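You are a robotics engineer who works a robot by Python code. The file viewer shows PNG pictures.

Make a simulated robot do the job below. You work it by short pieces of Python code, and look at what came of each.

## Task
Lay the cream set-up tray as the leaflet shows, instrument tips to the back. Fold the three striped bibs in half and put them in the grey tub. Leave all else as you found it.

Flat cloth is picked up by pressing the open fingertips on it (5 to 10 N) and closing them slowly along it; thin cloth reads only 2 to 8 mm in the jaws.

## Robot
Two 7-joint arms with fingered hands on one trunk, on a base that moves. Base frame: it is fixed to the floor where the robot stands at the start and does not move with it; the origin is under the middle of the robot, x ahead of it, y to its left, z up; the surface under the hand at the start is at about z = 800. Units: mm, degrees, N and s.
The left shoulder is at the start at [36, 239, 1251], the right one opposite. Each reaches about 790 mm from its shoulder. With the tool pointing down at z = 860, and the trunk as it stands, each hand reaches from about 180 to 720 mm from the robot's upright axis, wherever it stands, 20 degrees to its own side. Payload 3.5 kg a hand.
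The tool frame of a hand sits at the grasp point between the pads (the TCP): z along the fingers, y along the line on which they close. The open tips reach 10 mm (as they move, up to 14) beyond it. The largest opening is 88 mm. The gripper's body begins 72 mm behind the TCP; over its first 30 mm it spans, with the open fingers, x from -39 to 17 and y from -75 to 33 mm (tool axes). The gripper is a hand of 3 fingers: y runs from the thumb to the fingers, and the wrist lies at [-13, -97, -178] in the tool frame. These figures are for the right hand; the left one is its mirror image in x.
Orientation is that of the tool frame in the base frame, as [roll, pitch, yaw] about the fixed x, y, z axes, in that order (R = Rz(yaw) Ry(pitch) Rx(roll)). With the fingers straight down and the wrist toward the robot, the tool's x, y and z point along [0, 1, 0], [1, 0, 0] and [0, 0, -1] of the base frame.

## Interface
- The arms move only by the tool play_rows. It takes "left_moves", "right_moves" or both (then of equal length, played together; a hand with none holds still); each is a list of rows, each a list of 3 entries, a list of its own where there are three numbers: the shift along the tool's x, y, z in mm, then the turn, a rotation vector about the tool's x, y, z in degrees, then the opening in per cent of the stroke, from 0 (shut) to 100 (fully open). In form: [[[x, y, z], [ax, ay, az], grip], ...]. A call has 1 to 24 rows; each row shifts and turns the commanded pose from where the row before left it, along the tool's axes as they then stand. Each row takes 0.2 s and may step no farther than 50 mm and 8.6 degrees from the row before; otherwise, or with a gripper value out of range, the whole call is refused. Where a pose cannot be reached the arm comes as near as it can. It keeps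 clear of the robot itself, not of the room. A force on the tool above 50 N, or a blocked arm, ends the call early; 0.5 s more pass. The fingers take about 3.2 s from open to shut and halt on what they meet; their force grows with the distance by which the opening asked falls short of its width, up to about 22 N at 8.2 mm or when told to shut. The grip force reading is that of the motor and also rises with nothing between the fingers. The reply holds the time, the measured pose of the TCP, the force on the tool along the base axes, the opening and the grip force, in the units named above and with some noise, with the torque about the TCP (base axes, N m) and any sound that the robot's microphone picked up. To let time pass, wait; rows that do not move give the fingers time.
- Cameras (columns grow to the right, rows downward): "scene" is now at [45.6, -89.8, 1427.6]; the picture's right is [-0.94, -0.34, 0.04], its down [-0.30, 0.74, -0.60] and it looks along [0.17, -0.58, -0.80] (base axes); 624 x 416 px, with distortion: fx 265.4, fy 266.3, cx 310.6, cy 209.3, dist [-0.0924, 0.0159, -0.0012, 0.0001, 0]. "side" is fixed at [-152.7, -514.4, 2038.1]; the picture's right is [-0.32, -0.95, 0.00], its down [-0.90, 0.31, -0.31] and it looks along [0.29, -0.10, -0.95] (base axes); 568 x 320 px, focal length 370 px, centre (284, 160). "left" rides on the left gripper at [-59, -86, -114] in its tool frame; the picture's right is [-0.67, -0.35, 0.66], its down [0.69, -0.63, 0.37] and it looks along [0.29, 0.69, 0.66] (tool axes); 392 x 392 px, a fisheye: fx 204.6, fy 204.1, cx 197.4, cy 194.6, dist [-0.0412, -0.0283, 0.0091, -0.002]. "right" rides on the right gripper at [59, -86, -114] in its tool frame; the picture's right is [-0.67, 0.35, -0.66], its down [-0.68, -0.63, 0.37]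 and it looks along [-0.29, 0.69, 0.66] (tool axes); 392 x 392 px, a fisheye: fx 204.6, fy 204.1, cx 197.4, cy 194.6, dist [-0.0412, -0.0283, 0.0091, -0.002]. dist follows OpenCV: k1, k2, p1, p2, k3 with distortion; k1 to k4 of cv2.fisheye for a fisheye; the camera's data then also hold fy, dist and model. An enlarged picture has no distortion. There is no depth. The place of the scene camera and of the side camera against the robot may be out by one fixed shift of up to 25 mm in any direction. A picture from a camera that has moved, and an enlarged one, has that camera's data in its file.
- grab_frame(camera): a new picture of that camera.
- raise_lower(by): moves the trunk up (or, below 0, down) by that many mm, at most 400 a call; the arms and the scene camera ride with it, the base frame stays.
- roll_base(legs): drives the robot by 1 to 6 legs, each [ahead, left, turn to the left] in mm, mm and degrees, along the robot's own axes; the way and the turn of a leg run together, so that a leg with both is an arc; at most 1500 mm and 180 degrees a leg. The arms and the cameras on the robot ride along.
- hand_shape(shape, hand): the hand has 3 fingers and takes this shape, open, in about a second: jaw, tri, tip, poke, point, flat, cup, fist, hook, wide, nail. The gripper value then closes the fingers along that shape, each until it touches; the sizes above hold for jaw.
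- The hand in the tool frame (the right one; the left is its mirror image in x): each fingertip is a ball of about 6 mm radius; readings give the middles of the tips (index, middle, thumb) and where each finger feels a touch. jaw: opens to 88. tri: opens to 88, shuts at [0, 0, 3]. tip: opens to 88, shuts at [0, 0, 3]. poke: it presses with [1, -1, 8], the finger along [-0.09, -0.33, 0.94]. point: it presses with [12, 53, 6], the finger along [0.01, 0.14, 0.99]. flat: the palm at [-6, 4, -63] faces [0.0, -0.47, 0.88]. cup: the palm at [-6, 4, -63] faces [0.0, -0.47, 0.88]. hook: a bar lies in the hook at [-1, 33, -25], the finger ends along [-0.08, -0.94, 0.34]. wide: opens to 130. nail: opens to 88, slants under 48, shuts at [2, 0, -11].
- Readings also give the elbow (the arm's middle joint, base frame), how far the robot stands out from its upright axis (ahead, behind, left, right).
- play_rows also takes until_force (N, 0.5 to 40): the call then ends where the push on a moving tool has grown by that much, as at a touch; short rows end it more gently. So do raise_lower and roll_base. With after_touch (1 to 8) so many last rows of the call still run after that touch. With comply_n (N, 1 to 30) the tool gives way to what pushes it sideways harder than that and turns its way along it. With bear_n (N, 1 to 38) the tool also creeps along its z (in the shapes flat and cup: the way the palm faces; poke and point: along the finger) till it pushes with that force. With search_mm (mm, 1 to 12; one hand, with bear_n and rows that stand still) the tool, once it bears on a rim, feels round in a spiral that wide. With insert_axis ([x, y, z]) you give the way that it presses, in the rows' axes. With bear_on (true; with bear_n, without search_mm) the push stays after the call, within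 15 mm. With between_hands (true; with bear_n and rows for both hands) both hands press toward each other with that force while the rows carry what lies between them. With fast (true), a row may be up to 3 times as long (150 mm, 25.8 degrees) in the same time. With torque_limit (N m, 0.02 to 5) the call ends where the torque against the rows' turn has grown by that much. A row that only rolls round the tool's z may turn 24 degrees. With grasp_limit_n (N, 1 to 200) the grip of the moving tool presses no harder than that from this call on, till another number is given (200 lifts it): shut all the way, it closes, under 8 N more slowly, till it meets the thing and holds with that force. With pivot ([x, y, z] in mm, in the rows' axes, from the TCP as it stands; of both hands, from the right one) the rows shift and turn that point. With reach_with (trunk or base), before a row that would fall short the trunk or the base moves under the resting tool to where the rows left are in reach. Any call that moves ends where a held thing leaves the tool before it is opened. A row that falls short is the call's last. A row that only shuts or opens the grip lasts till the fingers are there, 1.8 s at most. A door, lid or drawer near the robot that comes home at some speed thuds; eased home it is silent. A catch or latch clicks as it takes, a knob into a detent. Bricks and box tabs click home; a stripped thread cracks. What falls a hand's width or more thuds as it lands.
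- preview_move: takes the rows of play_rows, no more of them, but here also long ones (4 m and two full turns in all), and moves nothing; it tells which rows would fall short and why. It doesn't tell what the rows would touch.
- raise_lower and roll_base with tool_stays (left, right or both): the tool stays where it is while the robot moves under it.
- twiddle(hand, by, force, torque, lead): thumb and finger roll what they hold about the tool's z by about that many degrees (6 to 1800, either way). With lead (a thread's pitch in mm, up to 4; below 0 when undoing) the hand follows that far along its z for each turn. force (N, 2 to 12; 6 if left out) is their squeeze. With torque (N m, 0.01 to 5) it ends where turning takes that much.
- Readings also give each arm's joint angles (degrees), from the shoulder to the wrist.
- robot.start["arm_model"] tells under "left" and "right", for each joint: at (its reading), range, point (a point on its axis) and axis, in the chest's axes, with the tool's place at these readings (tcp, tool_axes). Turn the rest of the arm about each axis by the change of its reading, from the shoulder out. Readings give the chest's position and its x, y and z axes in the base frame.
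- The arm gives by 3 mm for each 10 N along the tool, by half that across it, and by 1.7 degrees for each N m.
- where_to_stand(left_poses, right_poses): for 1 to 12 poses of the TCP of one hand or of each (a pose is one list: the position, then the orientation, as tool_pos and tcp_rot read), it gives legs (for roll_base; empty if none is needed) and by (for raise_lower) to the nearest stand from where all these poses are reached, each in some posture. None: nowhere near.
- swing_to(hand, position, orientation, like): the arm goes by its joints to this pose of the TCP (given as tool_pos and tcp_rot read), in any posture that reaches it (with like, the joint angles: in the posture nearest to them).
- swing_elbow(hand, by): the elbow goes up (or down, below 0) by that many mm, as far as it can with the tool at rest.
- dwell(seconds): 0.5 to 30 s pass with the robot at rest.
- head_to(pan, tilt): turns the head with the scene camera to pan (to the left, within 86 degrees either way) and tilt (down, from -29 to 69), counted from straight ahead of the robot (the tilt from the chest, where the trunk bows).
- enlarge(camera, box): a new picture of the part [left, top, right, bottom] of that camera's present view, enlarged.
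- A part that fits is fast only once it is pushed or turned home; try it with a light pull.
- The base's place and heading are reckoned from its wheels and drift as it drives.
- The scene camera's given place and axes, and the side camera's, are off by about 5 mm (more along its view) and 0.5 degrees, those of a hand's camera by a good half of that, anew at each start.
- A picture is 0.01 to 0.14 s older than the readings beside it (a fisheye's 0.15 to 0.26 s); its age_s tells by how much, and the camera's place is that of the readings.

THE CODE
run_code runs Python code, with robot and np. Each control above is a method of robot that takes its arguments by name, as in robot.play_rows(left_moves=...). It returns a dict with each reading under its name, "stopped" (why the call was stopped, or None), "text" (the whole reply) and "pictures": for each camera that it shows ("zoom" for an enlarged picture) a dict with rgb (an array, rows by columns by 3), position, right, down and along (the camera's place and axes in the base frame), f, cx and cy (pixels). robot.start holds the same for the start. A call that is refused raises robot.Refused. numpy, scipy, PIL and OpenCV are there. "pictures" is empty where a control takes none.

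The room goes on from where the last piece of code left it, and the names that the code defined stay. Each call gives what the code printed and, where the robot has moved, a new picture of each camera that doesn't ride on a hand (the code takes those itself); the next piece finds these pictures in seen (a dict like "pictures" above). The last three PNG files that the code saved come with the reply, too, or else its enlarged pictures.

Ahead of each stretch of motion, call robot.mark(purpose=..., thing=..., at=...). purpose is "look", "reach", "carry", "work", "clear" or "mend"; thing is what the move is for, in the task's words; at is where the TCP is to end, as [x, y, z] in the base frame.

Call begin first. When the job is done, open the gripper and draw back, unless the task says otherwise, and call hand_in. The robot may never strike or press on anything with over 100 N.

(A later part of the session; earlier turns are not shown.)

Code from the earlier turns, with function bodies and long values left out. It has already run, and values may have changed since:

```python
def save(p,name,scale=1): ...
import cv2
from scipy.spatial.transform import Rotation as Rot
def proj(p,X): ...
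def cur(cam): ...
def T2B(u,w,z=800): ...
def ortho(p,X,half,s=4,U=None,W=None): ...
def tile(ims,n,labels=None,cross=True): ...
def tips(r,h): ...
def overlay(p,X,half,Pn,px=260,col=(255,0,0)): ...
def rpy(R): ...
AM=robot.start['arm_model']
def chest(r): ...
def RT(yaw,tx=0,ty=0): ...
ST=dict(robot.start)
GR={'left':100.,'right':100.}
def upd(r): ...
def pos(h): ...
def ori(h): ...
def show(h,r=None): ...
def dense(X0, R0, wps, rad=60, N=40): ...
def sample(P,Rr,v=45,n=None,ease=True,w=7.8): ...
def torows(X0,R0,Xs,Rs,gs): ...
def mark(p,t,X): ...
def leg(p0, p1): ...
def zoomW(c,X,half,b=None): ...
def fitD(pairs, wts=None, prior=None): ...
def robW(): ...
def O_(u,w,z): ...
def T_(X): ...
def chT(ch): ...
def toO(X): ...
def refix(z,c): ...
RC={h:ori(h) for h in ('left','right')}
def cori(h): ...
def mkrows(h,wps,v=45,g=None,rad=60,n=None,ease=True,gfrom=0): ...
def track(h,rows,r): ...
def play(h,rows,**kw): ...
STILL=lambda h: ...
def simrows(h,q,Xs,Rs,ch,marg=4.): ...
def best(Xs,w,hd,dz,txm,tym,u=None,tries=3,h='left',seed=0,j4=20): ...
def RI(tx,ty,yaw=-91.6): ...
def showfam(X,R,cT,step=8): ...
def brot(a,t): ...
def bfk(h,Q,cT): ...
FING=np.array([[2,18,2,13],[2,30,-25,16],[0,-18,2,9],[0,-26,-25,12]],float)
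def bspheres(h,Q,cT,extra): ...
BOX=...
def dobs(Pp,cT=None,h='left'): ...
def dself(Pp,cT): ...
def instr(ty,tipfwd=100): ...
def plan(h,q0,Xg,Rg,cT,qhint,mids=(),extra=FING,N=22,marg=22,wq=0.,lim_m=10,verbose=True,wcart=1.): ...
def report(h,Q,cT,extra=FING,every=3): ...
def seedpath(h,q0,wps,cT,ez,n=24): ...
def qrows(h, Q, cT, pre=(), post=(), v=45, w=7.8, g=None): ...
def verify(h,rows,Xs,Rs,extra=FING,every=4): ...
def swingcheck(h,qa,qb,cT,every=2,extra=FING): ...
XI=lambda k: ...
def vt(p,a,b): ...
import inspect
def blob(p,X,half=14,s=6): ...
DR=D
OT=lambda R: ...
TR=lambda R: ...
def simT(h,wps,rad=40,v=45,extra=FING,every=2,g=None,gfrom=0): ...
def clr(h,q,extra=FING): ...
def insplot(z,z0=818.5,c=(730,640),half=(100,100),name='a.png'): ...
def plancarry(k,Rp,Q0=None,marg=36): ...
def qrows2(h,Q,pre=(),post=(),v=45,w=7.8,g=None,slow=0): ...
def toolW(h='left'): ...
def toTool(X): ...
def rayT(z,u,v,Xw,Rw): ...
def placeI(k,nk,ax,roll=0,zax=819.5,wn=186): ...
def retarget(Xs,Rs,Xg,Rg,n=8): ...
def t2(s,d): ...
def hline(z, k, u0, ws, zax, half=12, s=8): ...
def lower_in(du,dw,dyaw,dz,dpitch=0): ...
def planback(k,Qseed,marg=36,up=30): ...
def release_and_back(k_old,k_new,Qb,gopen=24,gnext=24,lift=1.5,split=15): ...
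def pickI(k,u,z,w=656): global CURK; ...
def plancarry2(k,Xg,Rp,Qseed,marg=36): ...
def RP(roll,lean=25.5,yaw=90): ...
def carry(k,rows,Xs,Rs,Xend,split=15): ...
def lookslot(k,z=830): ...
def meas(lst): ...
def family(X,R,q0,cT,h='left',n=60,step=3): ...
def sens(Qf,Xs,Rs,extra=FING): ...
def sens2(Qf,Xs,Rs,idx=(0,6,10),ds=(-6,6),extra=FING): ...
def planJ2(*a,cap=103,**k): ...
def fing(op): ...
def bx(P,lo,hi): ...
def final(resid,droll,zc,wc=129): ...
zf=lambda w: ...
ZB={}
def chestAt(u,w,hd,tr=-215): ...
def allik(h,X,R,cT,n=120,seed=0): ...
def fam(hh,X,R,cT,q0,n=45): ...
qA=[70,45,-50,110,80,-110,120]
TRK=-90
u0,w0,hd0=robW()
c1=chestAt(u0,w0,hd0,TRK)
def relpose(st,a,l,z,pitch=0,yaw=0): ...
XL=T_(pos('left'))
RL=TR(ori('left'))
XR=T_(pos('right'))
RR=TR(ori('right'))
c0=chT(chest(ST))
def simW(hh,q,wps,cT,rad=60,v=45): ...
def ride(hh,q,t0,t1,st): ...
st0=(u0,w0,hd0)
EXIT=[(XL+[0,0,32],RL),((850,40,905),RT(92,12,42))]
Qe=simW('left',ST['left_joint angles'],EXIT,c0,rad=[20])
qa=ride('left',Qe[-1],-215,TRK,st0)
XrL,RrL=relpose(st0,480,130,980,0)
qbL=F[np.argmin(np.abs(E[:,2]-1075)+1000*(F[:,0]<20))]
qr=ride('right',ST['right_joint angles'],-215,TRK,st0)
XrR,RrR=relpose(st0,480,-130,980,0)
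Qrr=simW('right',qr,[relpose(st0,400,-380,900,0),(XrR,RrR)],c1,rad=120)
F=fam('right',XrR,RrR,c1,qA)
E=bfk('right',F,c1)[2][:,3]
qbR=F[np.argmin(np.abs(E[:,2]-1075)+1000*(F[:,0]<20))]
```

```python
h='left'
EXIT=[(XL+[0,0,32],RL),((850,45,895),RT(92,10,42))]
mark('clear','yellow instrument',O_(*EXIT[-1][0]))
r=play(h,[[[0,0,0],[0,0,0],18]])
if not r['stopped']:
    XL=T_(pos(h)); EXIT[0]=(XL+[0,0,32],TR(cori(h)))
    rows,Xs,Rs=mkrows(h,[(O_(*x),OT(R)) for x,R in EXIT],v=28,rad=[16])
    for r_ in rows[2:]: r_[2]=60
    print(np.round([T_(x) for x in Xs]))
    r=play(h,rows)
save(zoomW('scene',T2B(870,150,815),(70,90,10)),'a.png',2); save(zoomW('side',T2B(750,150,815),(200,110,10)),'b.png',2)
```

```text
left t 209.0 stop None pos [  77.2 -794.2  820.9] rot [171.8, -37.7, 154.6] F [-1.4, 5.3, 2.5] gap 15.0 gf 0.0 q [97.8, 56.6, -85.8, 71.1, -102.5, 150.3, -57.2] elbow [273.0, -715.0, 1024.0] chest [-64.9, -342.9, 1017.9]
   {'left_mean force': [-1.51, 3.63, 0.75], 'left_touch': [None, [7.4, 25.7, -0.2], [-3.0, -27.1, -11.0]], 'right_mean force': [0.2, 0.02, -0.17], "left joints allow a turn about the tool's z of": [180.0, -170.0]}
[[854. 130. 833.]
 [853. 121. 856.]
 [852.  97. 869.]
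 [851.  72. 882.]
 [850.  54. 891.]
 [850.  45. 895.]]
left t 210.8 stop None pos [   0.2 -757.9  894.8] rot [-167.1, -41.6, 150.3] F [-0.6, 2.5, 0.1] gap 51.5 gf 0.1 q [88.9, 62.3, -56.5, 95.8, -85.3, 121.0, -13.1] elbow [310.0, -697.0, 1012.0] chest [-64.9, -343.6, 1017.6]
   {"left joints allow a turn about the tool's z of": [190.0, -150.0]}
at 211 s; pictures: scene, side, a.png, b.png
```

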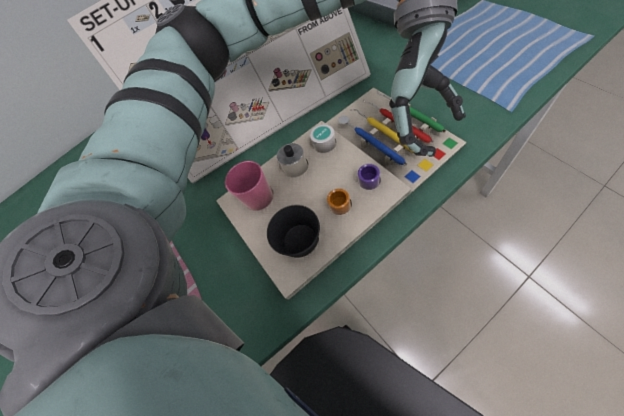

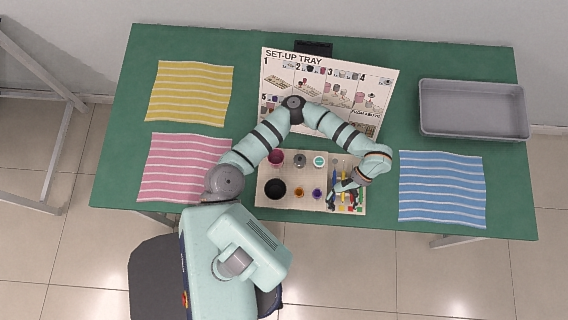

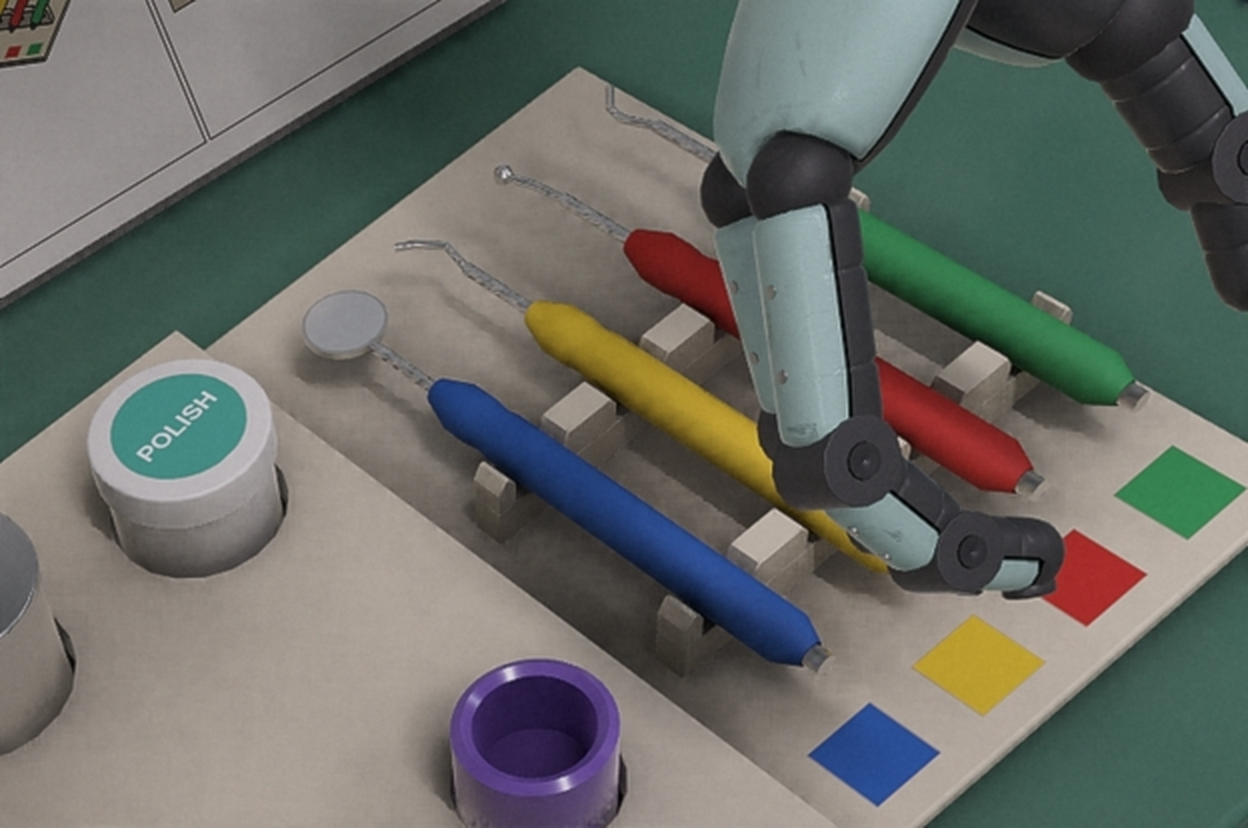

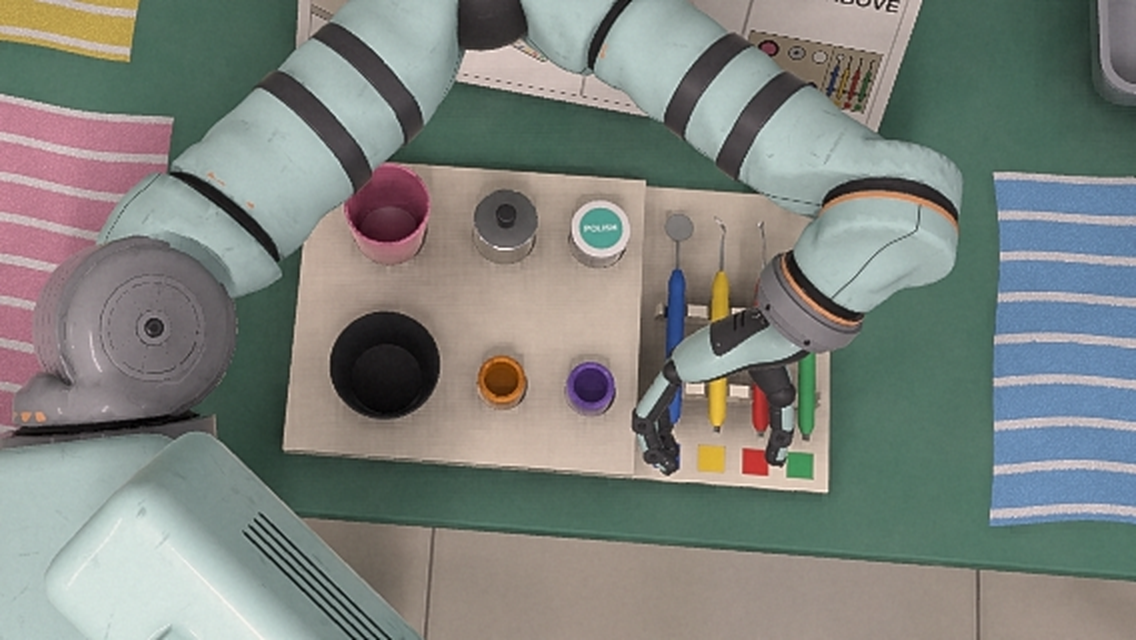

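```python
mark('reach','pink bib',O_(195,158,810))
r=upd(robot.raise_lower(by=125)); show('left',r); show('right')
RC['left']=ori('left'); RC['right']=ori('right')
c1=chT(chest(ST)); print(c1, chestAt(*robW(),-90))
st0=tuple(robW())
QR={}
for hh,l in(('left',130),('right',-130)):
    X,R=relpose(st0,485,l,975,0); F=fam(hh,X,R,c1,qA); E=bfk(hh,F,c1)[2][:,3]
    qb=F[np.argmin(np.abs(E[:,2]-1075)+1000*(F[:,0]<20))]; QR[hh]=(X,R,qb); swingcheck(hh,ST[hh+'_joint angles'],qb,c1,5)
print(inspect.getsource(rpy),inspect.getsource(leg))
```

```text
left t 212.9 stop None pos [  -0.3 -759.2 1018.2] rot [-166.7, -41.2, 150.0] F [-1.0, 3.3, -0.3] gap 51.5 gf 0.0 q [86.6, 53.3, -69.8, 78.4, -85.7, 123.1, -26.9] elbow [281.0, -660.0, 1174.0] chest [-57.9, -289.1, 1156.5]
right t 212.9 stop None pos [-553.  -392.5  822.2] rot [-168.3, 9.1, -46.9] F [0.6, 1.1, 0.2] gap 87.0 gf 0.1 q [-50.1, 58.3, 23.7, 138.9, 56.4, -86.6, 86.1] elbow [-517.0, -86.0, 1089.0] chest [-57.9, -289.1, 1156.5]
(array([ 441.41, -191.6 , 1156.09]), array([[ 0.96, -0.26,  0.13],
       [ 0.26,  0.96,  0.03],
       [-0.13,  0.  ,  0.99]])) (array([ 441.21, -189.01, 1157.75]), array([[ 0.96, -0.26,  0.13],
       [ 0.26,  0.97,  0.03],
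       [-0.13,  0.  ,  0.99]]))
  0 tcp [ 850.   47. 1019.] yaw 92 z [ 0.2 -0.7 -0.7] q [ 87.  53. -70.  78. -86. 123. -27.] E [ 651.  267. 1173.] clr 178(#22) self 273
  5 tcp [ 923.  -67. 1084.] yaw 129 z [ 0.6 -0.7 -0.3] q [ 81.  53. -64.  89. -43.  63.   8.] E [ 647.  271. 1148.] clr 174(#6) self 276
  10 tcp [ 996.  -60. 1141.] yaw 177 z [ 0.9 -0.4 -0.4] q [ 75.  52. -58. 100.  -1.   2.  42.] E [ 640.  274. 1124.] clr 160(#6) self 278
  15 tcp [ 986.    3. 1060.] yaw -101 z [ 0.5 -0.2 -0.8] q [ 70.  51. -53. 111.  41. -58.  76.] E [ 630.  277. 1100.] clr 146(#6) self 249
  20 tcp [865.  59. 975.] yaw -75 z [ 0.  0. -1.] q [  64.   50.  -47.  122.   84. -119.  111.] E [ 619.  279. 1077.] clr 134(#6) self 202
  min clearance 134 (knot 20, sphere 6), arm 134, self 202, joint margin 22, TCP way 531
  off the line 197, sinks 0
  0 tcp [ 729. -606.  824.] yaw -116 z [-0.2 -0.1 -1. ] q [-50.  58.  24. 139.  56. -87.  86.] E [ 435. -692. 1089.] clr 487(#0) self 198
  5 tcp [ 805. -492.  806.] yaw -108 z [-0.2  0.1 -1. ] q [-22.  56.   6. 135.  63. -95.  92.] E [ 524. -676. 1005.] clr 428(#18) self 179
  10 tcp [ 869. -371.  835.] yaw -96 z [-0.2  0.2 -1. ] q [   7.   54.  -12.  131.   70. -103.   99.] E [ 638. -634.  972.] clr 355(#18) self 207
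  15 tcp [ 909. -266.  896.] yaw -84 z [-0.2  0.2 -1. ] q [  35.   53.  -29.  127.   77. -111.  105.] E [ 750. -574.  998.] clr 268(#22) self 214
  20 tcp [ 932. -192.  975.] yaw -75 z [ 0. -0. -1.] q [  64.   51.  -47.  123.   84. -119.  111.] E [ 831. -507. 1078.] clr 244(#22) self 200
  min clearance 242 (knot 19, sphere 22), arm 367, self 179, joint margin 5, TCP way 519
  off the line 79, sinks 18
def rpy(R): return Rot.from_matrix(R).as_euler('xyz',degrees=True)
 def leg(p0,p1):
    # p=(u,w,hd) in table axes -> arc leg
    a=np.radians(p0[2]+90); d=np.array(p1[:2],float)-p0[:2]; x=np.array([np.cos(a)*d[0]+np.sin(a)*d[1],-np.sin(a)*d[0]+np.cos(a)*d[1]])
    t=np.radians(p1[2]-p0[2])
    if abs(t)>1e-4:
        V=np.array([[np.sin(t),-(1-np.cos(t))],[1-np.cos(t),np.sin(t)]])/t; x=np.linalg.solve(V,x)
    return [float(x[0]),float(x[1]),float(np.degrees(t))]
at 213 s; pictures: scene, side
```

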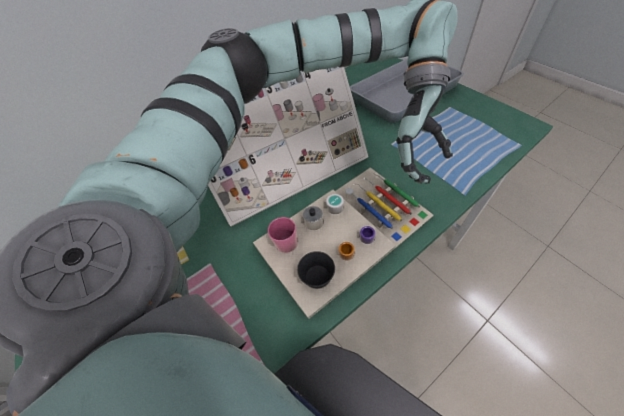

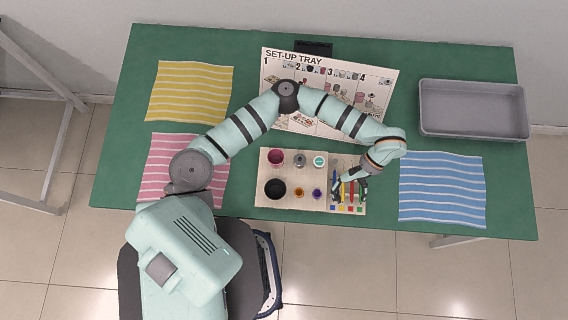

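```python
for hh,l in(('left',125),('right',-125)):
    X,R=relpose(st0,500,l,970,-8); F=fam(hh,X,R,c1,qA); E=bfk(hh,F,c1)[2][:,3]
    qb=F[np.argmin(np.abs(E[:,2]-1075)+1000*(F[:,0]<20))]; QR[hh]=(X,R,qb); swingcheck(hh,ST[hh+'_joint angles'],qb,c1,0)
    mark('reach','pink bib',O_(*X))
    r=upd(robot.swing_to(hand=hh,position=[float(a) for a in O_(*X)],orientation=[float(a) for a in rpy(OT(R))],like=[float(a) for a in qb]))
    RC[hh]=ori(hh); show(hh,r); print(qb.round())
    if r['stopped']: break
```

```text
min clearance 132 (knot 20, sphere 6), arm 132, self 197, joint margin 20, TCP way 493
  off the line 202, sinks 0
Traceback (most recent call last):
  File "code153", line 5, in <module>
    r=upd(robot.swing_to(hand=hh,position=[float(a) for a in O_(*X)],orientation=[float(a) for a in rpy(OT(R))],like=[float(a) for a in qb]))
          ~~~~~~~~~~~~~~^^^^^^^^^^^^^^^^^^^^^^^^^^^^^^^^^^^^^^^^^^^^^^^^^^^^^^^^^^^^^^^^^^^^^^^^^^^^^^^^^^^^^^^^^^^^^^^^^^^^^^^^^^^^^^^^^^^^
Refused: it found no way there; nothing moved
at 213 s; pictures: scene, side
```

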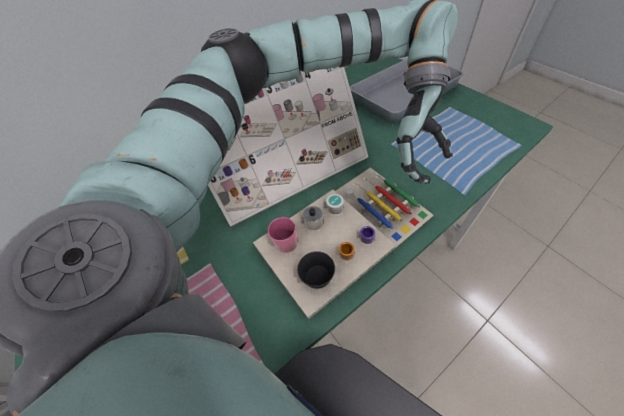

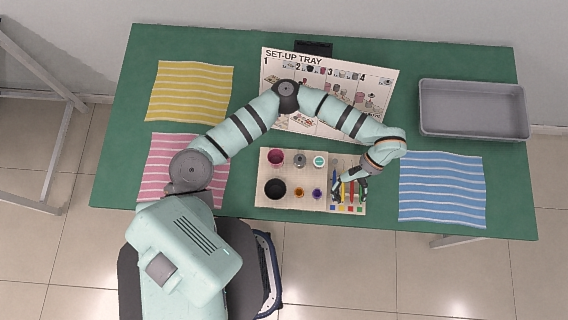

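```python
def offseg(hh,qa,qb,cT):
    Q=np.array(qa)+(np.array(qb)-qa)*np.linspace(0,1,31)[:,None]; X=bfk(hh,Q,cT)[0]; d=X[-1]-X[0]; t=np.clip((X-X[0])@d/(d@d),0,1)
    return np.linalg.norm(X-X[0]-t[:,None]*d,axis=1).max(),min(X[0,2],X[-1,2])-X[:,2].min(),np.linalg.norm(np.diff(X,axis=0),axis=1).sum()
qa=np.array(ST['left_joint angles']); res=[]
for a in(480,520,560):
  for l in(125,60):
    for z in(960,1010):
      for p in(0,-15,-30):
        X,R=relpose(st0,a,l,z,p); F=fam('left',X,R,c1,qA,n=20)
        if F is None: continue
        E=bfk('left',F,c1)[2][:,3]
        for ez in(1050,1110,1170):
            qb=F[np.argmin(np.abs(E[:,2]-ez)+1000*(F[:,0]<20))]; o=offseg('left',qa,qb,c1); res.append((o[0],a,l,z,p,ez,o[1],o[2],qb))
res.sort(key=lambda t:t[0])
for t in res[:14]: print(np.round(t[:8]),t[8].round())
print([ (np.round(t[:8]).tolist()) for t in res if t[2]==125 and t[4]==-15][:6])
```

```text
[ 144.  560.   60. 1010.  -30. 1170.    0.  393.] [  91.   47.  -84.  116.   50. -101.  131.]
[ 145.  560.   60.  960.  -30. 1170.    0.  375.] [ 92.  44. -94. 114.  44. -98. 139.]
[ 148.  560.   60.  960.  -30. 1110.    0.  387.] [  79.   43.  -79.  114.   41. -101.  128.]
[ 149.  560.   60. 1010.  -30. 1110.    0.  413.] [  77.   43.  -68.  116.   47. -106.  121.]
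[ 152.  520.   60.  960.  -30. 1170.    0.  380.] [  92.   44.  -95.  122.   48. -108.  146.]
[ 152.  560.  125.  960.  -30. 1170.    0.  352.] [ 88.  56. -93. 119.  37. -90. 134.]
[ 153.  520.   60. 1010.  -30. 1170.    0.  399.] [  89.   47.  -82.  125.   54. -112.  138.]
[ 154.  520.   60.  960.  -30. 1110.    0.  387.] [  78.   44.  -80.  122.   44. -111.  135.]
[ 155.  560.   60.  960.  -30. 1050.    0.  408.] [  66.   39.  -64.  113.   35. -103.  115.]
[ 156.  520.   60. 1010.  -30. 1110.    0.  413.] [  77.   44.  -70.  124.   51. -116.  129.]
[ 158.  520.  125.  960.  -30. 1170.    0.  350.] [ 88.  57. -94. 128.  40. -99. 140.]
[ 158.  560.  125.  960.  -30. 1110.    0.  372.] [ 72.  54. -74. 119.  35. -93. 121.]
[ 159.  560.   60. 1010.  -30. 1050.    0.  443.] [  66.   37.  -54.  116.   41. -109.  108.]
[ 160.  520.   60.  960.  -30. 1050.    0.  404.] [  65.   40.  -66.  121.   38. -113.  122.]
[[171.0, 480.0, 125.0, 960.0, -15.0, 1170.0, 0.0, 399.0], [175.0, 560.0, 125.0, 960.0, -15.0, 1170.0, 0.0, 407.0], [175.0, 520.0, 125.0, 960.0, -15.0, 1170.0, 0.0, 403.0], [178.0, 480.0, 125.0, 960.0, -15.0, 1110.0, 0.0, 426.0], [185.0, 520.0, 125.0, 960.0, -15.0, 1110.0, 0.0, 432.0], [185.0, 560.0, 125.0, 1010.0, -15.0, 1170.0, 0.0, 442.0]]
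at 213 s; pictures: none, as the robot has not moved
```

```python
for hh,l,p,ez in(('left',120,-20,1105),('right',-120,0,1075)):
    X,R=relpose(st0,495,l,955,p); F=fam(hh,X,R,c1,qA); E=bfk(hh,F,c1)[2][:,3]
    qb=F[np.argmin(np.abs(E[:,2]-ez)+1000*(F[:,0]<20))]; QR[hh]=(X,R,qb); swingcheck(hh,ST[hh+'_joint angles'],qb,c1,0); print(offseg(hh,ST[hh+'_joint angles'],qb,c1))
    mark('reach','pink bib',O_(*X))
    r=upd(robot.swing_to(hand=hh,position=[float(a) for a in O_(*X)],orientation=[float(a) for a in rpy(OT(R))],like=[float(a) for a in qb]))
    RC[hh]=ori(hh); show(hh,r); print(qb.round())
    if r['stopped']: break
```

```text
min clearance 123 (knot 20, sphere 24), arm 142, self 178, joint margin 14, TCP way 403
  off the line 173, sinks 0
(np.float64(173.34625689516724), np.float64(0.0), np.float64(402.95836841916866))
left t 216.9 stop None pos [  -4.3 -784.9  955.8] rot [159.8, 0.0, -7.9] F [-1.5, 0.4, 0.3] gap 51.5 gf 0.0 q [72.3, 56.3, -72.0, 130.2, 52.4, -105.1, 125.5] elbow [317.0, -639.0, 1114.9] chest [-57.8, -288.4, 1155.3]
[  71.   56.  -71.  130.   52. -105.  125.]
  min clearance 221 (knot 19, sphere 22), arm 346, self 179, joint margin 5, TCP way 525
  off the line 78, sinks 24
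(np.float64(78.42150519334034), np.float64(24.259058294287343), np.float64(525.3816750260075))
right t 220.7 stop None pos [-241.8 -751.5  955.8] rot [179.9, -0.2, -8.2] F [0.1, 0.6, -1.0] gap 87.0 gf 0.1 q [65.3, 49.9, -51.7, 120.3, 79.6, -113.7, 111.1] elbow [-495.0, -529.0, 1080.0] chest [-57.0, -290.4, 1155.9]
[  64.   49.  -51.  120.   79. -114.  110.]
at 221 s; pictures: scene, side
```

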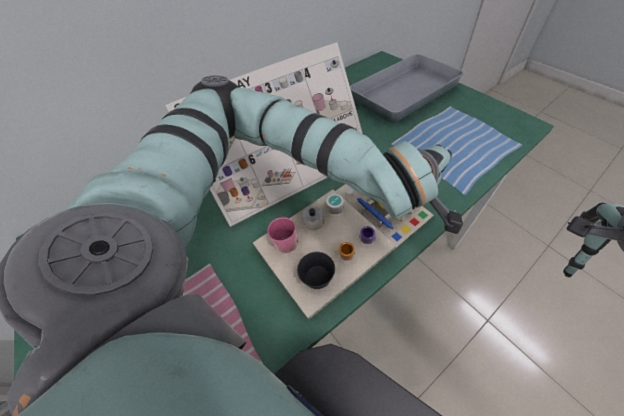

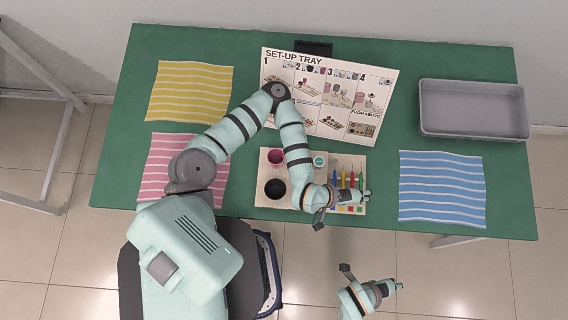

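```python
def legpath(p0,legs,n=15):
    out=[]; p=np.array(p0,float)
    for a,l,t in legs:
        for i in range(n):
            hd=np.radians(p[2]+90+t/n/2); p=p+[(np.cos(hd)*a-np.sin(hd)*l)/n,(np.sin(hd)*a+np.cos(hd)*l)/n,t/n]; out.append(p.copy())
    return np.array(out)
def sweep(legs,extra=FING,every=3):
    p0=robW(); c=chT(chest(ST)); Rz0=Rot.from_euler('z',p0[2],degrees=True).as_matrix(); worst=[]
    for i,p in enumerate(legpath(p0,legs)):
        Rd=Rot.from_euler('z',p[2],degrees=True).as_matrix()@Rz0.T; cc=(np.r_[p[:2],0]+Rd@(c[0]-np.r_[p0[:2],0]),Rd@c[1]); s=[]
        for hh in('left','right'):
            Pp,rad,X,_,_,_=bspheres(hh,np.array([ST[hh+'_joint angles']]),cc,extra); s.append((dobs(Pp)-rad).min())
        a=np.radians(p[2]); body=-p[1]-(89*abs(np.cos(a))+82*abs(np.sin(a))+78)
        Rz=Rot.from_euler('z',p[2],degrees=True).as_matrix()[:2,:2]; lg=1e9
        for L_ in[(58,28),(20,28),(58,66),(1445,28),(1483,28),(1445,66)]:
            v=np.abs(Rz.T@(np.array(L_)-p[:2]))-[215,230]; lg=min(lg,np.linalg.norm(np.maximum(v,0))+min(v.max(),0))
        worst.append(s+[body,lg])
        if every and i%every==0: print(p.round(),np.round(worst[-1]))
    print('end',p.round(1),'min: left,right,body,leg',np.min(worst,0).round())
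p0=robW(); p1=(412,-252,-69); p2=(311,-335,0)
legs=[leg(p0,p1),leg(p1,p2)]; print(legs); sweep(legs)
```

```text
[[-35.62263279194228, -51.54261583406092, 6.029802181670547], [-133.53371607164564, 38.510322735120965, 69.0]]
[ 429. -196.  -75.] [124. 223.  15. 120.]
[ 425. -208.  -73.] [125. 224.  26. 128.]
[ 421. -220.  -72.] [123. 224.  37. 138.]
[ 417. -232.  -71.] [120. 225.  47. 150.]
[ 414. -244.  -70.] [119. 226.  58. 163.]
[ 403. -253.  -64.] [104. 198.  63. 188.]
[ 376. -261.  -51.] [ 78. 146.  63. 210.]
[ 352. -275.  -37.] [ 80. 108.  77. 202.]
[ 332. -294.  -23.] [140.  78. 102. 163.]
[ 318. -318.   -9.] [140. 101. 139. 119.]
end [ 311. -335.    0.] min: left,right,body,leg [ 66.  72.  15. 119.]
at 221 s; pictures: none, as the robot has not moved
```

```python
mark('reach','pink bib',O_(195,158,810))
r=upd(robot.roll_base(legs=legs)); print(r['stopped'],robW(),{k:v for k,v in r.items() if k not in robot.start})
r=upd(robot.head_to(pan=0,tilt=42))
RC['left']=ori('left'); RC['right']=ori('right'); show('left'); show('right')
bS=cur('scene'); save(bS,'a.png',2)
zp=zoomW('side',T2B(300,155,799),(190,190,2)); zs=zoomW('scene',T2B(300,155,799),(190,160,2),bS)
tile([ortho(z,T2B(310,155,799.3),(180,155),1.7) for z in(zp,zs)],2,['side','scene']).save('b.png')
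```

```text
None [ 308.71 -339.52   -1.03] {}
left t 226.3 stop None pos [ 361.2 -198.8  955.4] rot [159.8, 0.1, 66.1] F [-0.6, 0.2, -0.7] gap 51.5 gf 0.1 q [72.2, 56.3, -72.0, 130.5, 52.3, -105.3, 125.7] elbow [308.0, 150.0, 1116.0] chest [-129.3, -114.1, 1155.9]
right t 226.3 stop None pos [ 263.2 -418.7  955.4] rot [179.9, -0.2, 65.8] F [0.5, 1.1, -0.7] gap 87.0 gf 0.1 q [65.3, 49.8, -51.8, 120.3, 79.5, -113.6, 111.1] elbow [-20.0, -601.0, 1080.0] chest [-129.3, -114.1, 1155.9]
at 226 s; pictures: scene, side, a.png, b.png
```

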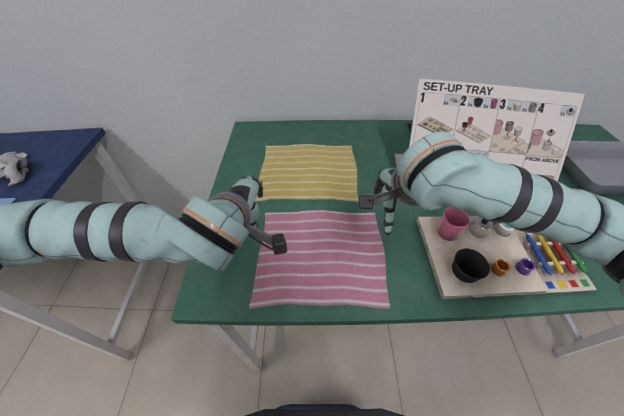

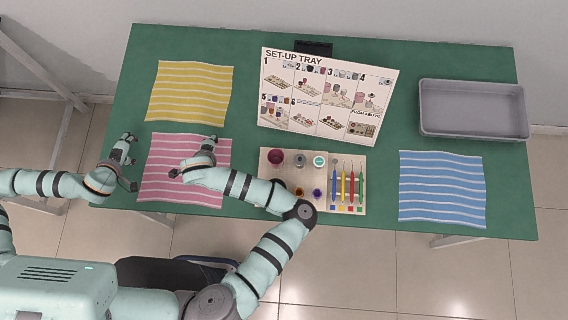

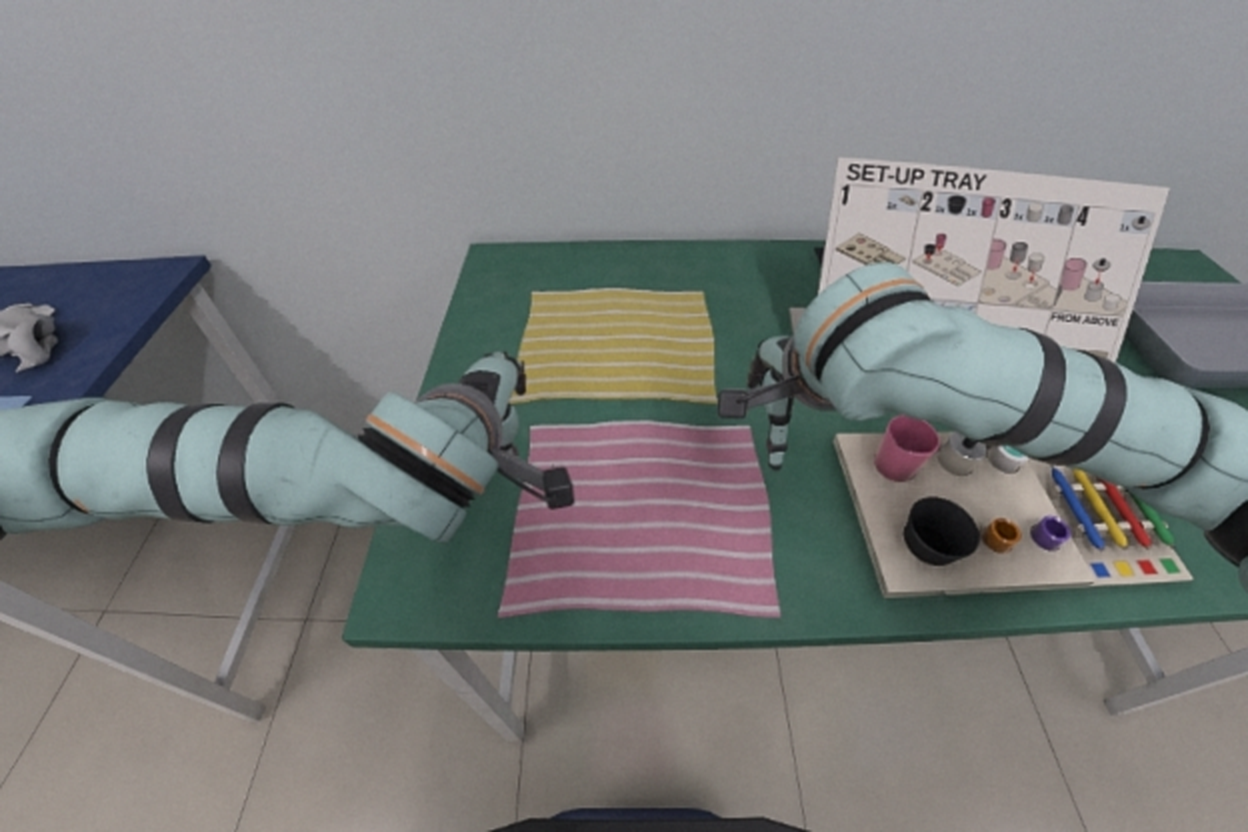

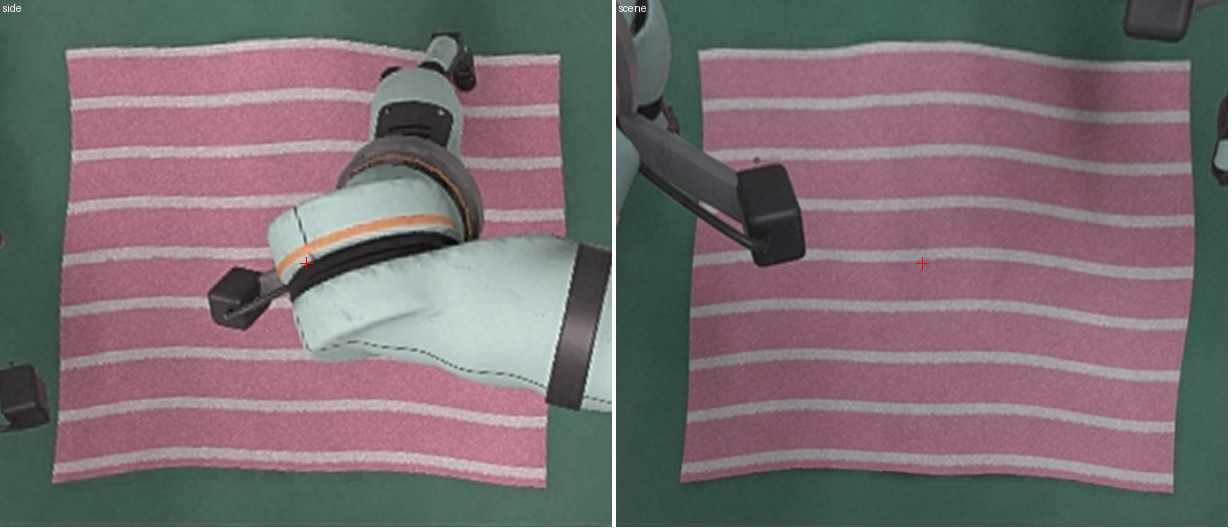

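```python
def reloc(pts,half=14,srch=24,s=3,show_=True,apply=True):
    global DR
    bS=cur('scene'); bD=cur('side'); prs=[]; ims=[]; lab=[]
    for k,x in pts.items():
        X=T2B(*x); uv=proj(bS,toO(X))[0]
        if not(15<uv[0]<609 and 15<uv[1]<401): continue
        a=ortho(zoomW('side',X,(half+6,half+6,1),bD),X,half,s); b=ortho(zoomW('scene',X,(half+srch+4,half+srch+4,1),bS),X,half+srch,s)
        m=cv2.matchTemplate(cv2.GaussianBlur(b,(0,0),1.5),cv2.GaussianBlur(a,(0,0),1.5),cv2.TM_CCOEFF_NORMED); _,sc,_,loc=cv2.minMaxLoc(m)
        du=loc[0]/s-srch; dw=srch-loc[1]/s; ims+=[a,b]; lab+=[k,'%.1f %.1f %.2f'%(du,dw,sc)]
        if sc>.85: prs.append((T2B(x[0]+du,x[1]+dw,x[2]),X,k))
    D,res=fitD([p[:2] for p in prs]); print([p[2] for p in prs],D,res.round(1).tolist())
    if show_: tile(ims,6,lab).save('a.png')
    if apply: DR=D
    print(robW())
LMK={'pBL':(169,281,799.3),'pFL':(161,26,799.3),'pFR':(451,23,799.3),'pBR':(459,278,799.3),'yBL':(139,576,799.3),'yBR':(429,573,799.3),'yFR':(421,319,799.3),'tFL':(0,0,797),'mark':(840,57,803.3),'trayFL':(563,37,815)}
reloc(LMK)
```

```text
['pBL', 'pFL', 'pFR', 'pBR', 'yBL', 'yBR', 'yFR', 'tFL', 'mark'] [1.41 4.18 0.32] [[0.6, -0.4], [0.8, -0.5], [0.6, -0.0], [0.1, 0.5], [-0.2, -0.8], [-0.7, 0.8], [0.0, 0.2], [-1.2, 0.1], [0.1, 0.1]]
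[ 305.18 -337.27   -0.52]
at 226 s; pictures: a.png
```

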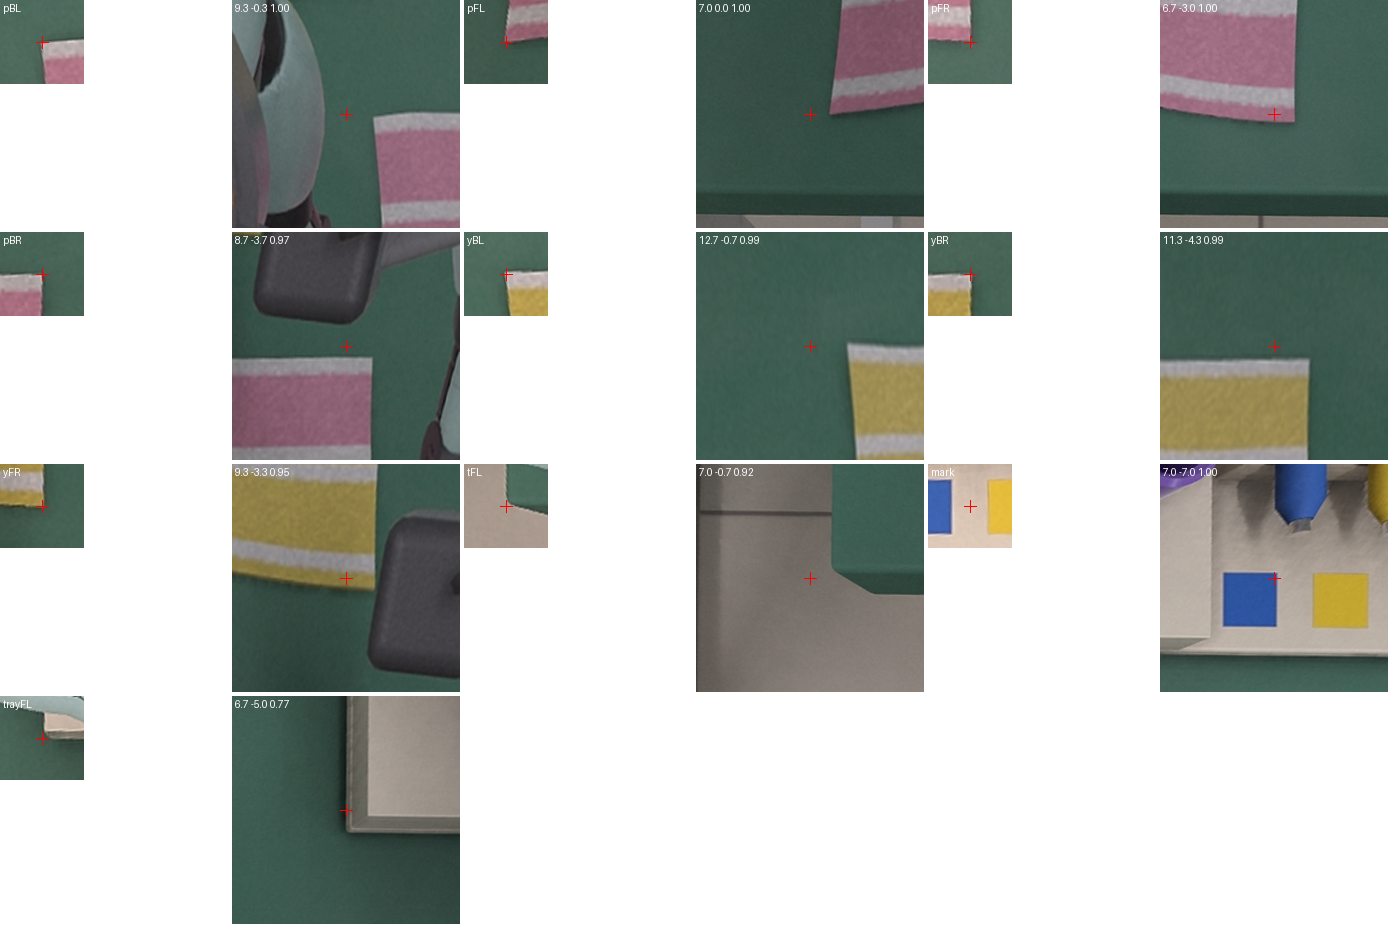

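```python
def bibscan(z,u,wc,hw=140,s=6,zc=799.3):
    im=ortho(z,T2B(u,wc,zc),(2,hw),s).astype(float).mean(1); w=wc+hw-(np.arange(len(im))+.5)/s
    r_,g_,b_=im.T; table=(g_>r_*1.25)&(g_>b_*1.02); idx=np.nonzero(~table)[0]
    lab=np.cumsum(np.r_[0,np.diff(idx)>3]); idx=idx[lab==np.bincount(lab).argmax()]
    sat=(im.max(1)-im.min(1))/im.max(1); thr=np.median(sat[idx])*.55; m=np.zeros(len(im),bool); m[idx]=sat[idx]<thr
    l2=np.cumsum(np.r_[0,np.diff(m.astype(int))!=0]); st=[w[l2==k].mean() for k in sorted(set(l2[m])) if (l2==k).sum()>s*2.5]
    return round(w[idx[-1]],1),round(w[idx[0]],1),np.round(st[::-1],1)
def bibedges(z,w,uc,hu=165,s=5,zc=799.3):
    im=ortho(z,T2B(uc,w,zc),(hu,1.5),s).astype(float).mean(0); u=uc-hu+(np.arange(len(im))+.5)/s
    r_,g_,b_=im.T; idx=np.nonzero(~((g_>r_*1.25)&(g_>b_*1.02)))[0]; lab=np.cumsum(np.r_[0,np.diff(idx)>3]); idx=idx[lab==np.bincount(lab).argmax()]; return round(u[idx[0]],1),round(u[idx[-1]],1)
zs=refix(zs,'scene')
print(bibedges(zs,145,310),bibedges(ZB['pink'],158,300))
print(bibscan(ZB['pink'],191,155),bibscan(zs,435,155))
print(bibscan(ZB['yellow'],162,450),bibscan(ZB['yellow'],406,450),bibedges(ZB['yellow'],450,285))
print(bibscan(ZB['blue'],1075,155),bibscan(ZB['blue'],1318,155),bibedges(ZB['blue'],155,1195))
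print(ST['left_fingertips'],ST['right_fingertips'])
HH=('left','right')
def mk2(W,v=45,g=None,rad=60,ease=True,w=7.8):
    D={hh:dense(pos(hh),cori(hh),[(O_(*x),OT(R)) for x,R in W[hh]],rad) for hh in HH}
    n=max(len(sample(D[hh][0],D[hh][1],v,None,ease,w)[0]) for hh in HH); out={}
    for hh in HH:
        Xs,Rs=sample(D[hh][0],D[hh][1],v,n,ease,w); gs=[GR[hh]]*n if g is None else (list(g)+[g[-1]]*n)[:n] if hasattr(g,'__len__') else [g]*n
        out[hh]=(torows(pos(hh),cori(hh),Xs,Rs,gs),Xs,Rs)
    return out
def check2(M,every=0,extra=FING):
    ch=chest(ST)
    for hh in HH:
        Qf=simrows(hh,ST[hh+'_joint angles'],M[hh][1],M[hh][2],ch); print(hh,len(Qf),'rows, end',Qf[-1].round(),'elbow z min %.0f'%bfk(hh,Qf,chT(ch))[2][:,3,2].min()); report(hh,Qf,chT(ch),extra,every)
    r=robot.preview_move(left_moves=M['left'][0][:24],right_moves=M['right'][0][:24]); k=[(a,v) for a,v in r.items() if 'short' in a]; print('preview',k or 'in reach'); return not k
def play2(L_,R_,**kw):
    r=upd(robot.play_rows(left_moves=L_,right_moves=R_,**kw))
    for hh,rows in(('left',L_),('right',R_)): GR[hh]=rows[-1][2]; track(hh,rows,r)
    for hh in HH: print(hh,'T',T_(pos(hh)).round(1),'F',ST[hh+'_force'],'gap',ST[hh+'_finger_gap'],'gf',ST[hh+'_grip_force'],'q',np.round(ST[hh+'_joint angles']),'Ez',ST[hh+'_elbow'][2])
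    print('t',ST['clock'],r['stopped'],{k:v for k,v in r.items() if k not in robot.start and 'allow' not in k}); return r
M2=mk2({'left':[((191,157,835),RT(0)),((191,157,818),RT(0))],'right':[((435,151,835),RT(0)),((435,151,818),RT(0))]},v=35,g=60,rad=15)
check2(M2)
```

```text
(np.float64(165.3), np.float64(462.1)) (np.float64(165.9), np.float64(464.9))
(np.float64(28.1), np.float64(283.2), array([ 38.5,  68.8,  99.2, 129.8, 159.7, 189.8, 219.8, 249.8, 279.9])) (np.float64(22.8), np.float64(277.9), array([ 32.5,  62.2,  92.3, 122.5, 152.4, 182.8, 213.8, 244.4, 274.7]))
(np.float64(324.4), np.float64(578.1), array([334.3, 364.3, 394.5, 425.2, 455. , 484.9, 514.9, 544.8, 574.8])) (np.float64(317.4), np.float64(574.1), array([327.8, 357.4, 387.6, 417.6, 447.7, 478.2, 508.8, 539.3, 570.6])) (np.float64(136.3), np.float64(433.9))
(np.float64(29.1), np.float64(282.9), array([ 38.6,  68.8,  99.1, 129.6, 159.7, 189.8, 219.7, 249.7, 279.3])) (np.float64(22.8), np.float64(278.6), array([ 32. ,  61.7,  92.1, 122.2, 152.3, 182.9, 213.7, 244.5, 275. ])) (np.float64(1048.9), np.float64(1345.9))
[[-5.3, 32.2, 2.7], [10.0, 31.4, 2.6], [-0.3, -33.3, 1.5]] [[4.7, 47.7, 3.1], [-8.5, 49.4, 3.2], [-0.1, -49.8, 0.5]]
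left 6 rows, end [ 66.  48. -78. 111.  55. -88. 114.] elbow z min 1065
  min clearance 4 (knot 5, sphere 22), arm 147, self 183, joint margin 16, TCP way 123
right 6 rows, end [ 50.  46. -59. 113.  52. -94. 101.] elbow z min 1005
  min clearance 4 (knot 5, sphere 22), arm 120, self 212, joint margin 24, TCP way 123
preview in reach
at 226 s; pictures: scene, side
```

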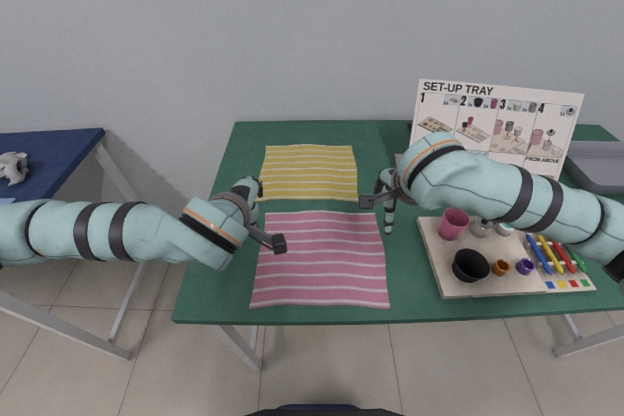

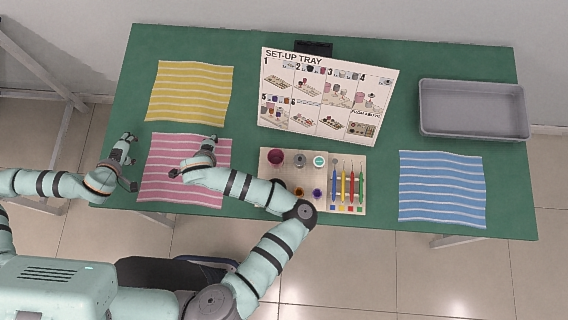

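```python
PL,PR=np.array([191,156.7]),np.array([437,150.4])
M2=mk2({'left':[((*PL,840),RT(0)),((*PL,817),RT(0))],'right':[((*PR,840),RT(0)),((*PR,817),RT(0))]},v=32,g=60,rad=15)
mark('reach','pink bib',O_(*PL,808))
r=play2(M2['left'][0]+STILL('left'),M2['right'][0]+[[[0,0,0],[0,0,0],60]])
def tipsW(hh): return np.array([T_(x) for x in tips(ST,hh)])
def dots(z,X,half,Pn,px=420): return overlay(z,T2B(*X),half,np.array([T2B(*p) for p in Pn]),px)
ims=[]
for hh,Pq in(('left',PL),('right',PR)):
    tw=tipsW(hh); print(hh,tw.round(1)); Pn=np.r_[tw,[[Pq[0]+d,Pq[1]+3.5-.7,799.3] for d in(-20,-10,0,10,20)]]
    for c in(hh,'scene','side'):
        z=zoomW(c,T2B(*Pq,815),(45,55,12)); ims.append(dots(z,(*Pq,812),60,Pn))
tile(ims,3,cross=False).save('a.png')
```

```text
left T [190.9 156.5 817.2] F [-1.0, -0.1, 1.0] gap 51.5 gf 0.0 q [ 66.  48. -77. 112.  54. -88. 114.] Ez 1065.0
right T [436.7 150.1 816.7] F [0.2, 0.9, 1.2] gap 53.0 gf 0.0 q [ 50.  46. -59. 113.  52. -95. 102.] Ez 1004.0
t 228.0 None {}
left [[196.2 188.7 814.6]
 [180.9 187.9 814.7]
 [191.1 123.2 815.6]]
right [[431.8 182.3 812.9]
 [445.  183.4 813.1]
 [436.2 117.1 813. ]]
at 228 s; pictures: scene, side, a.png
```

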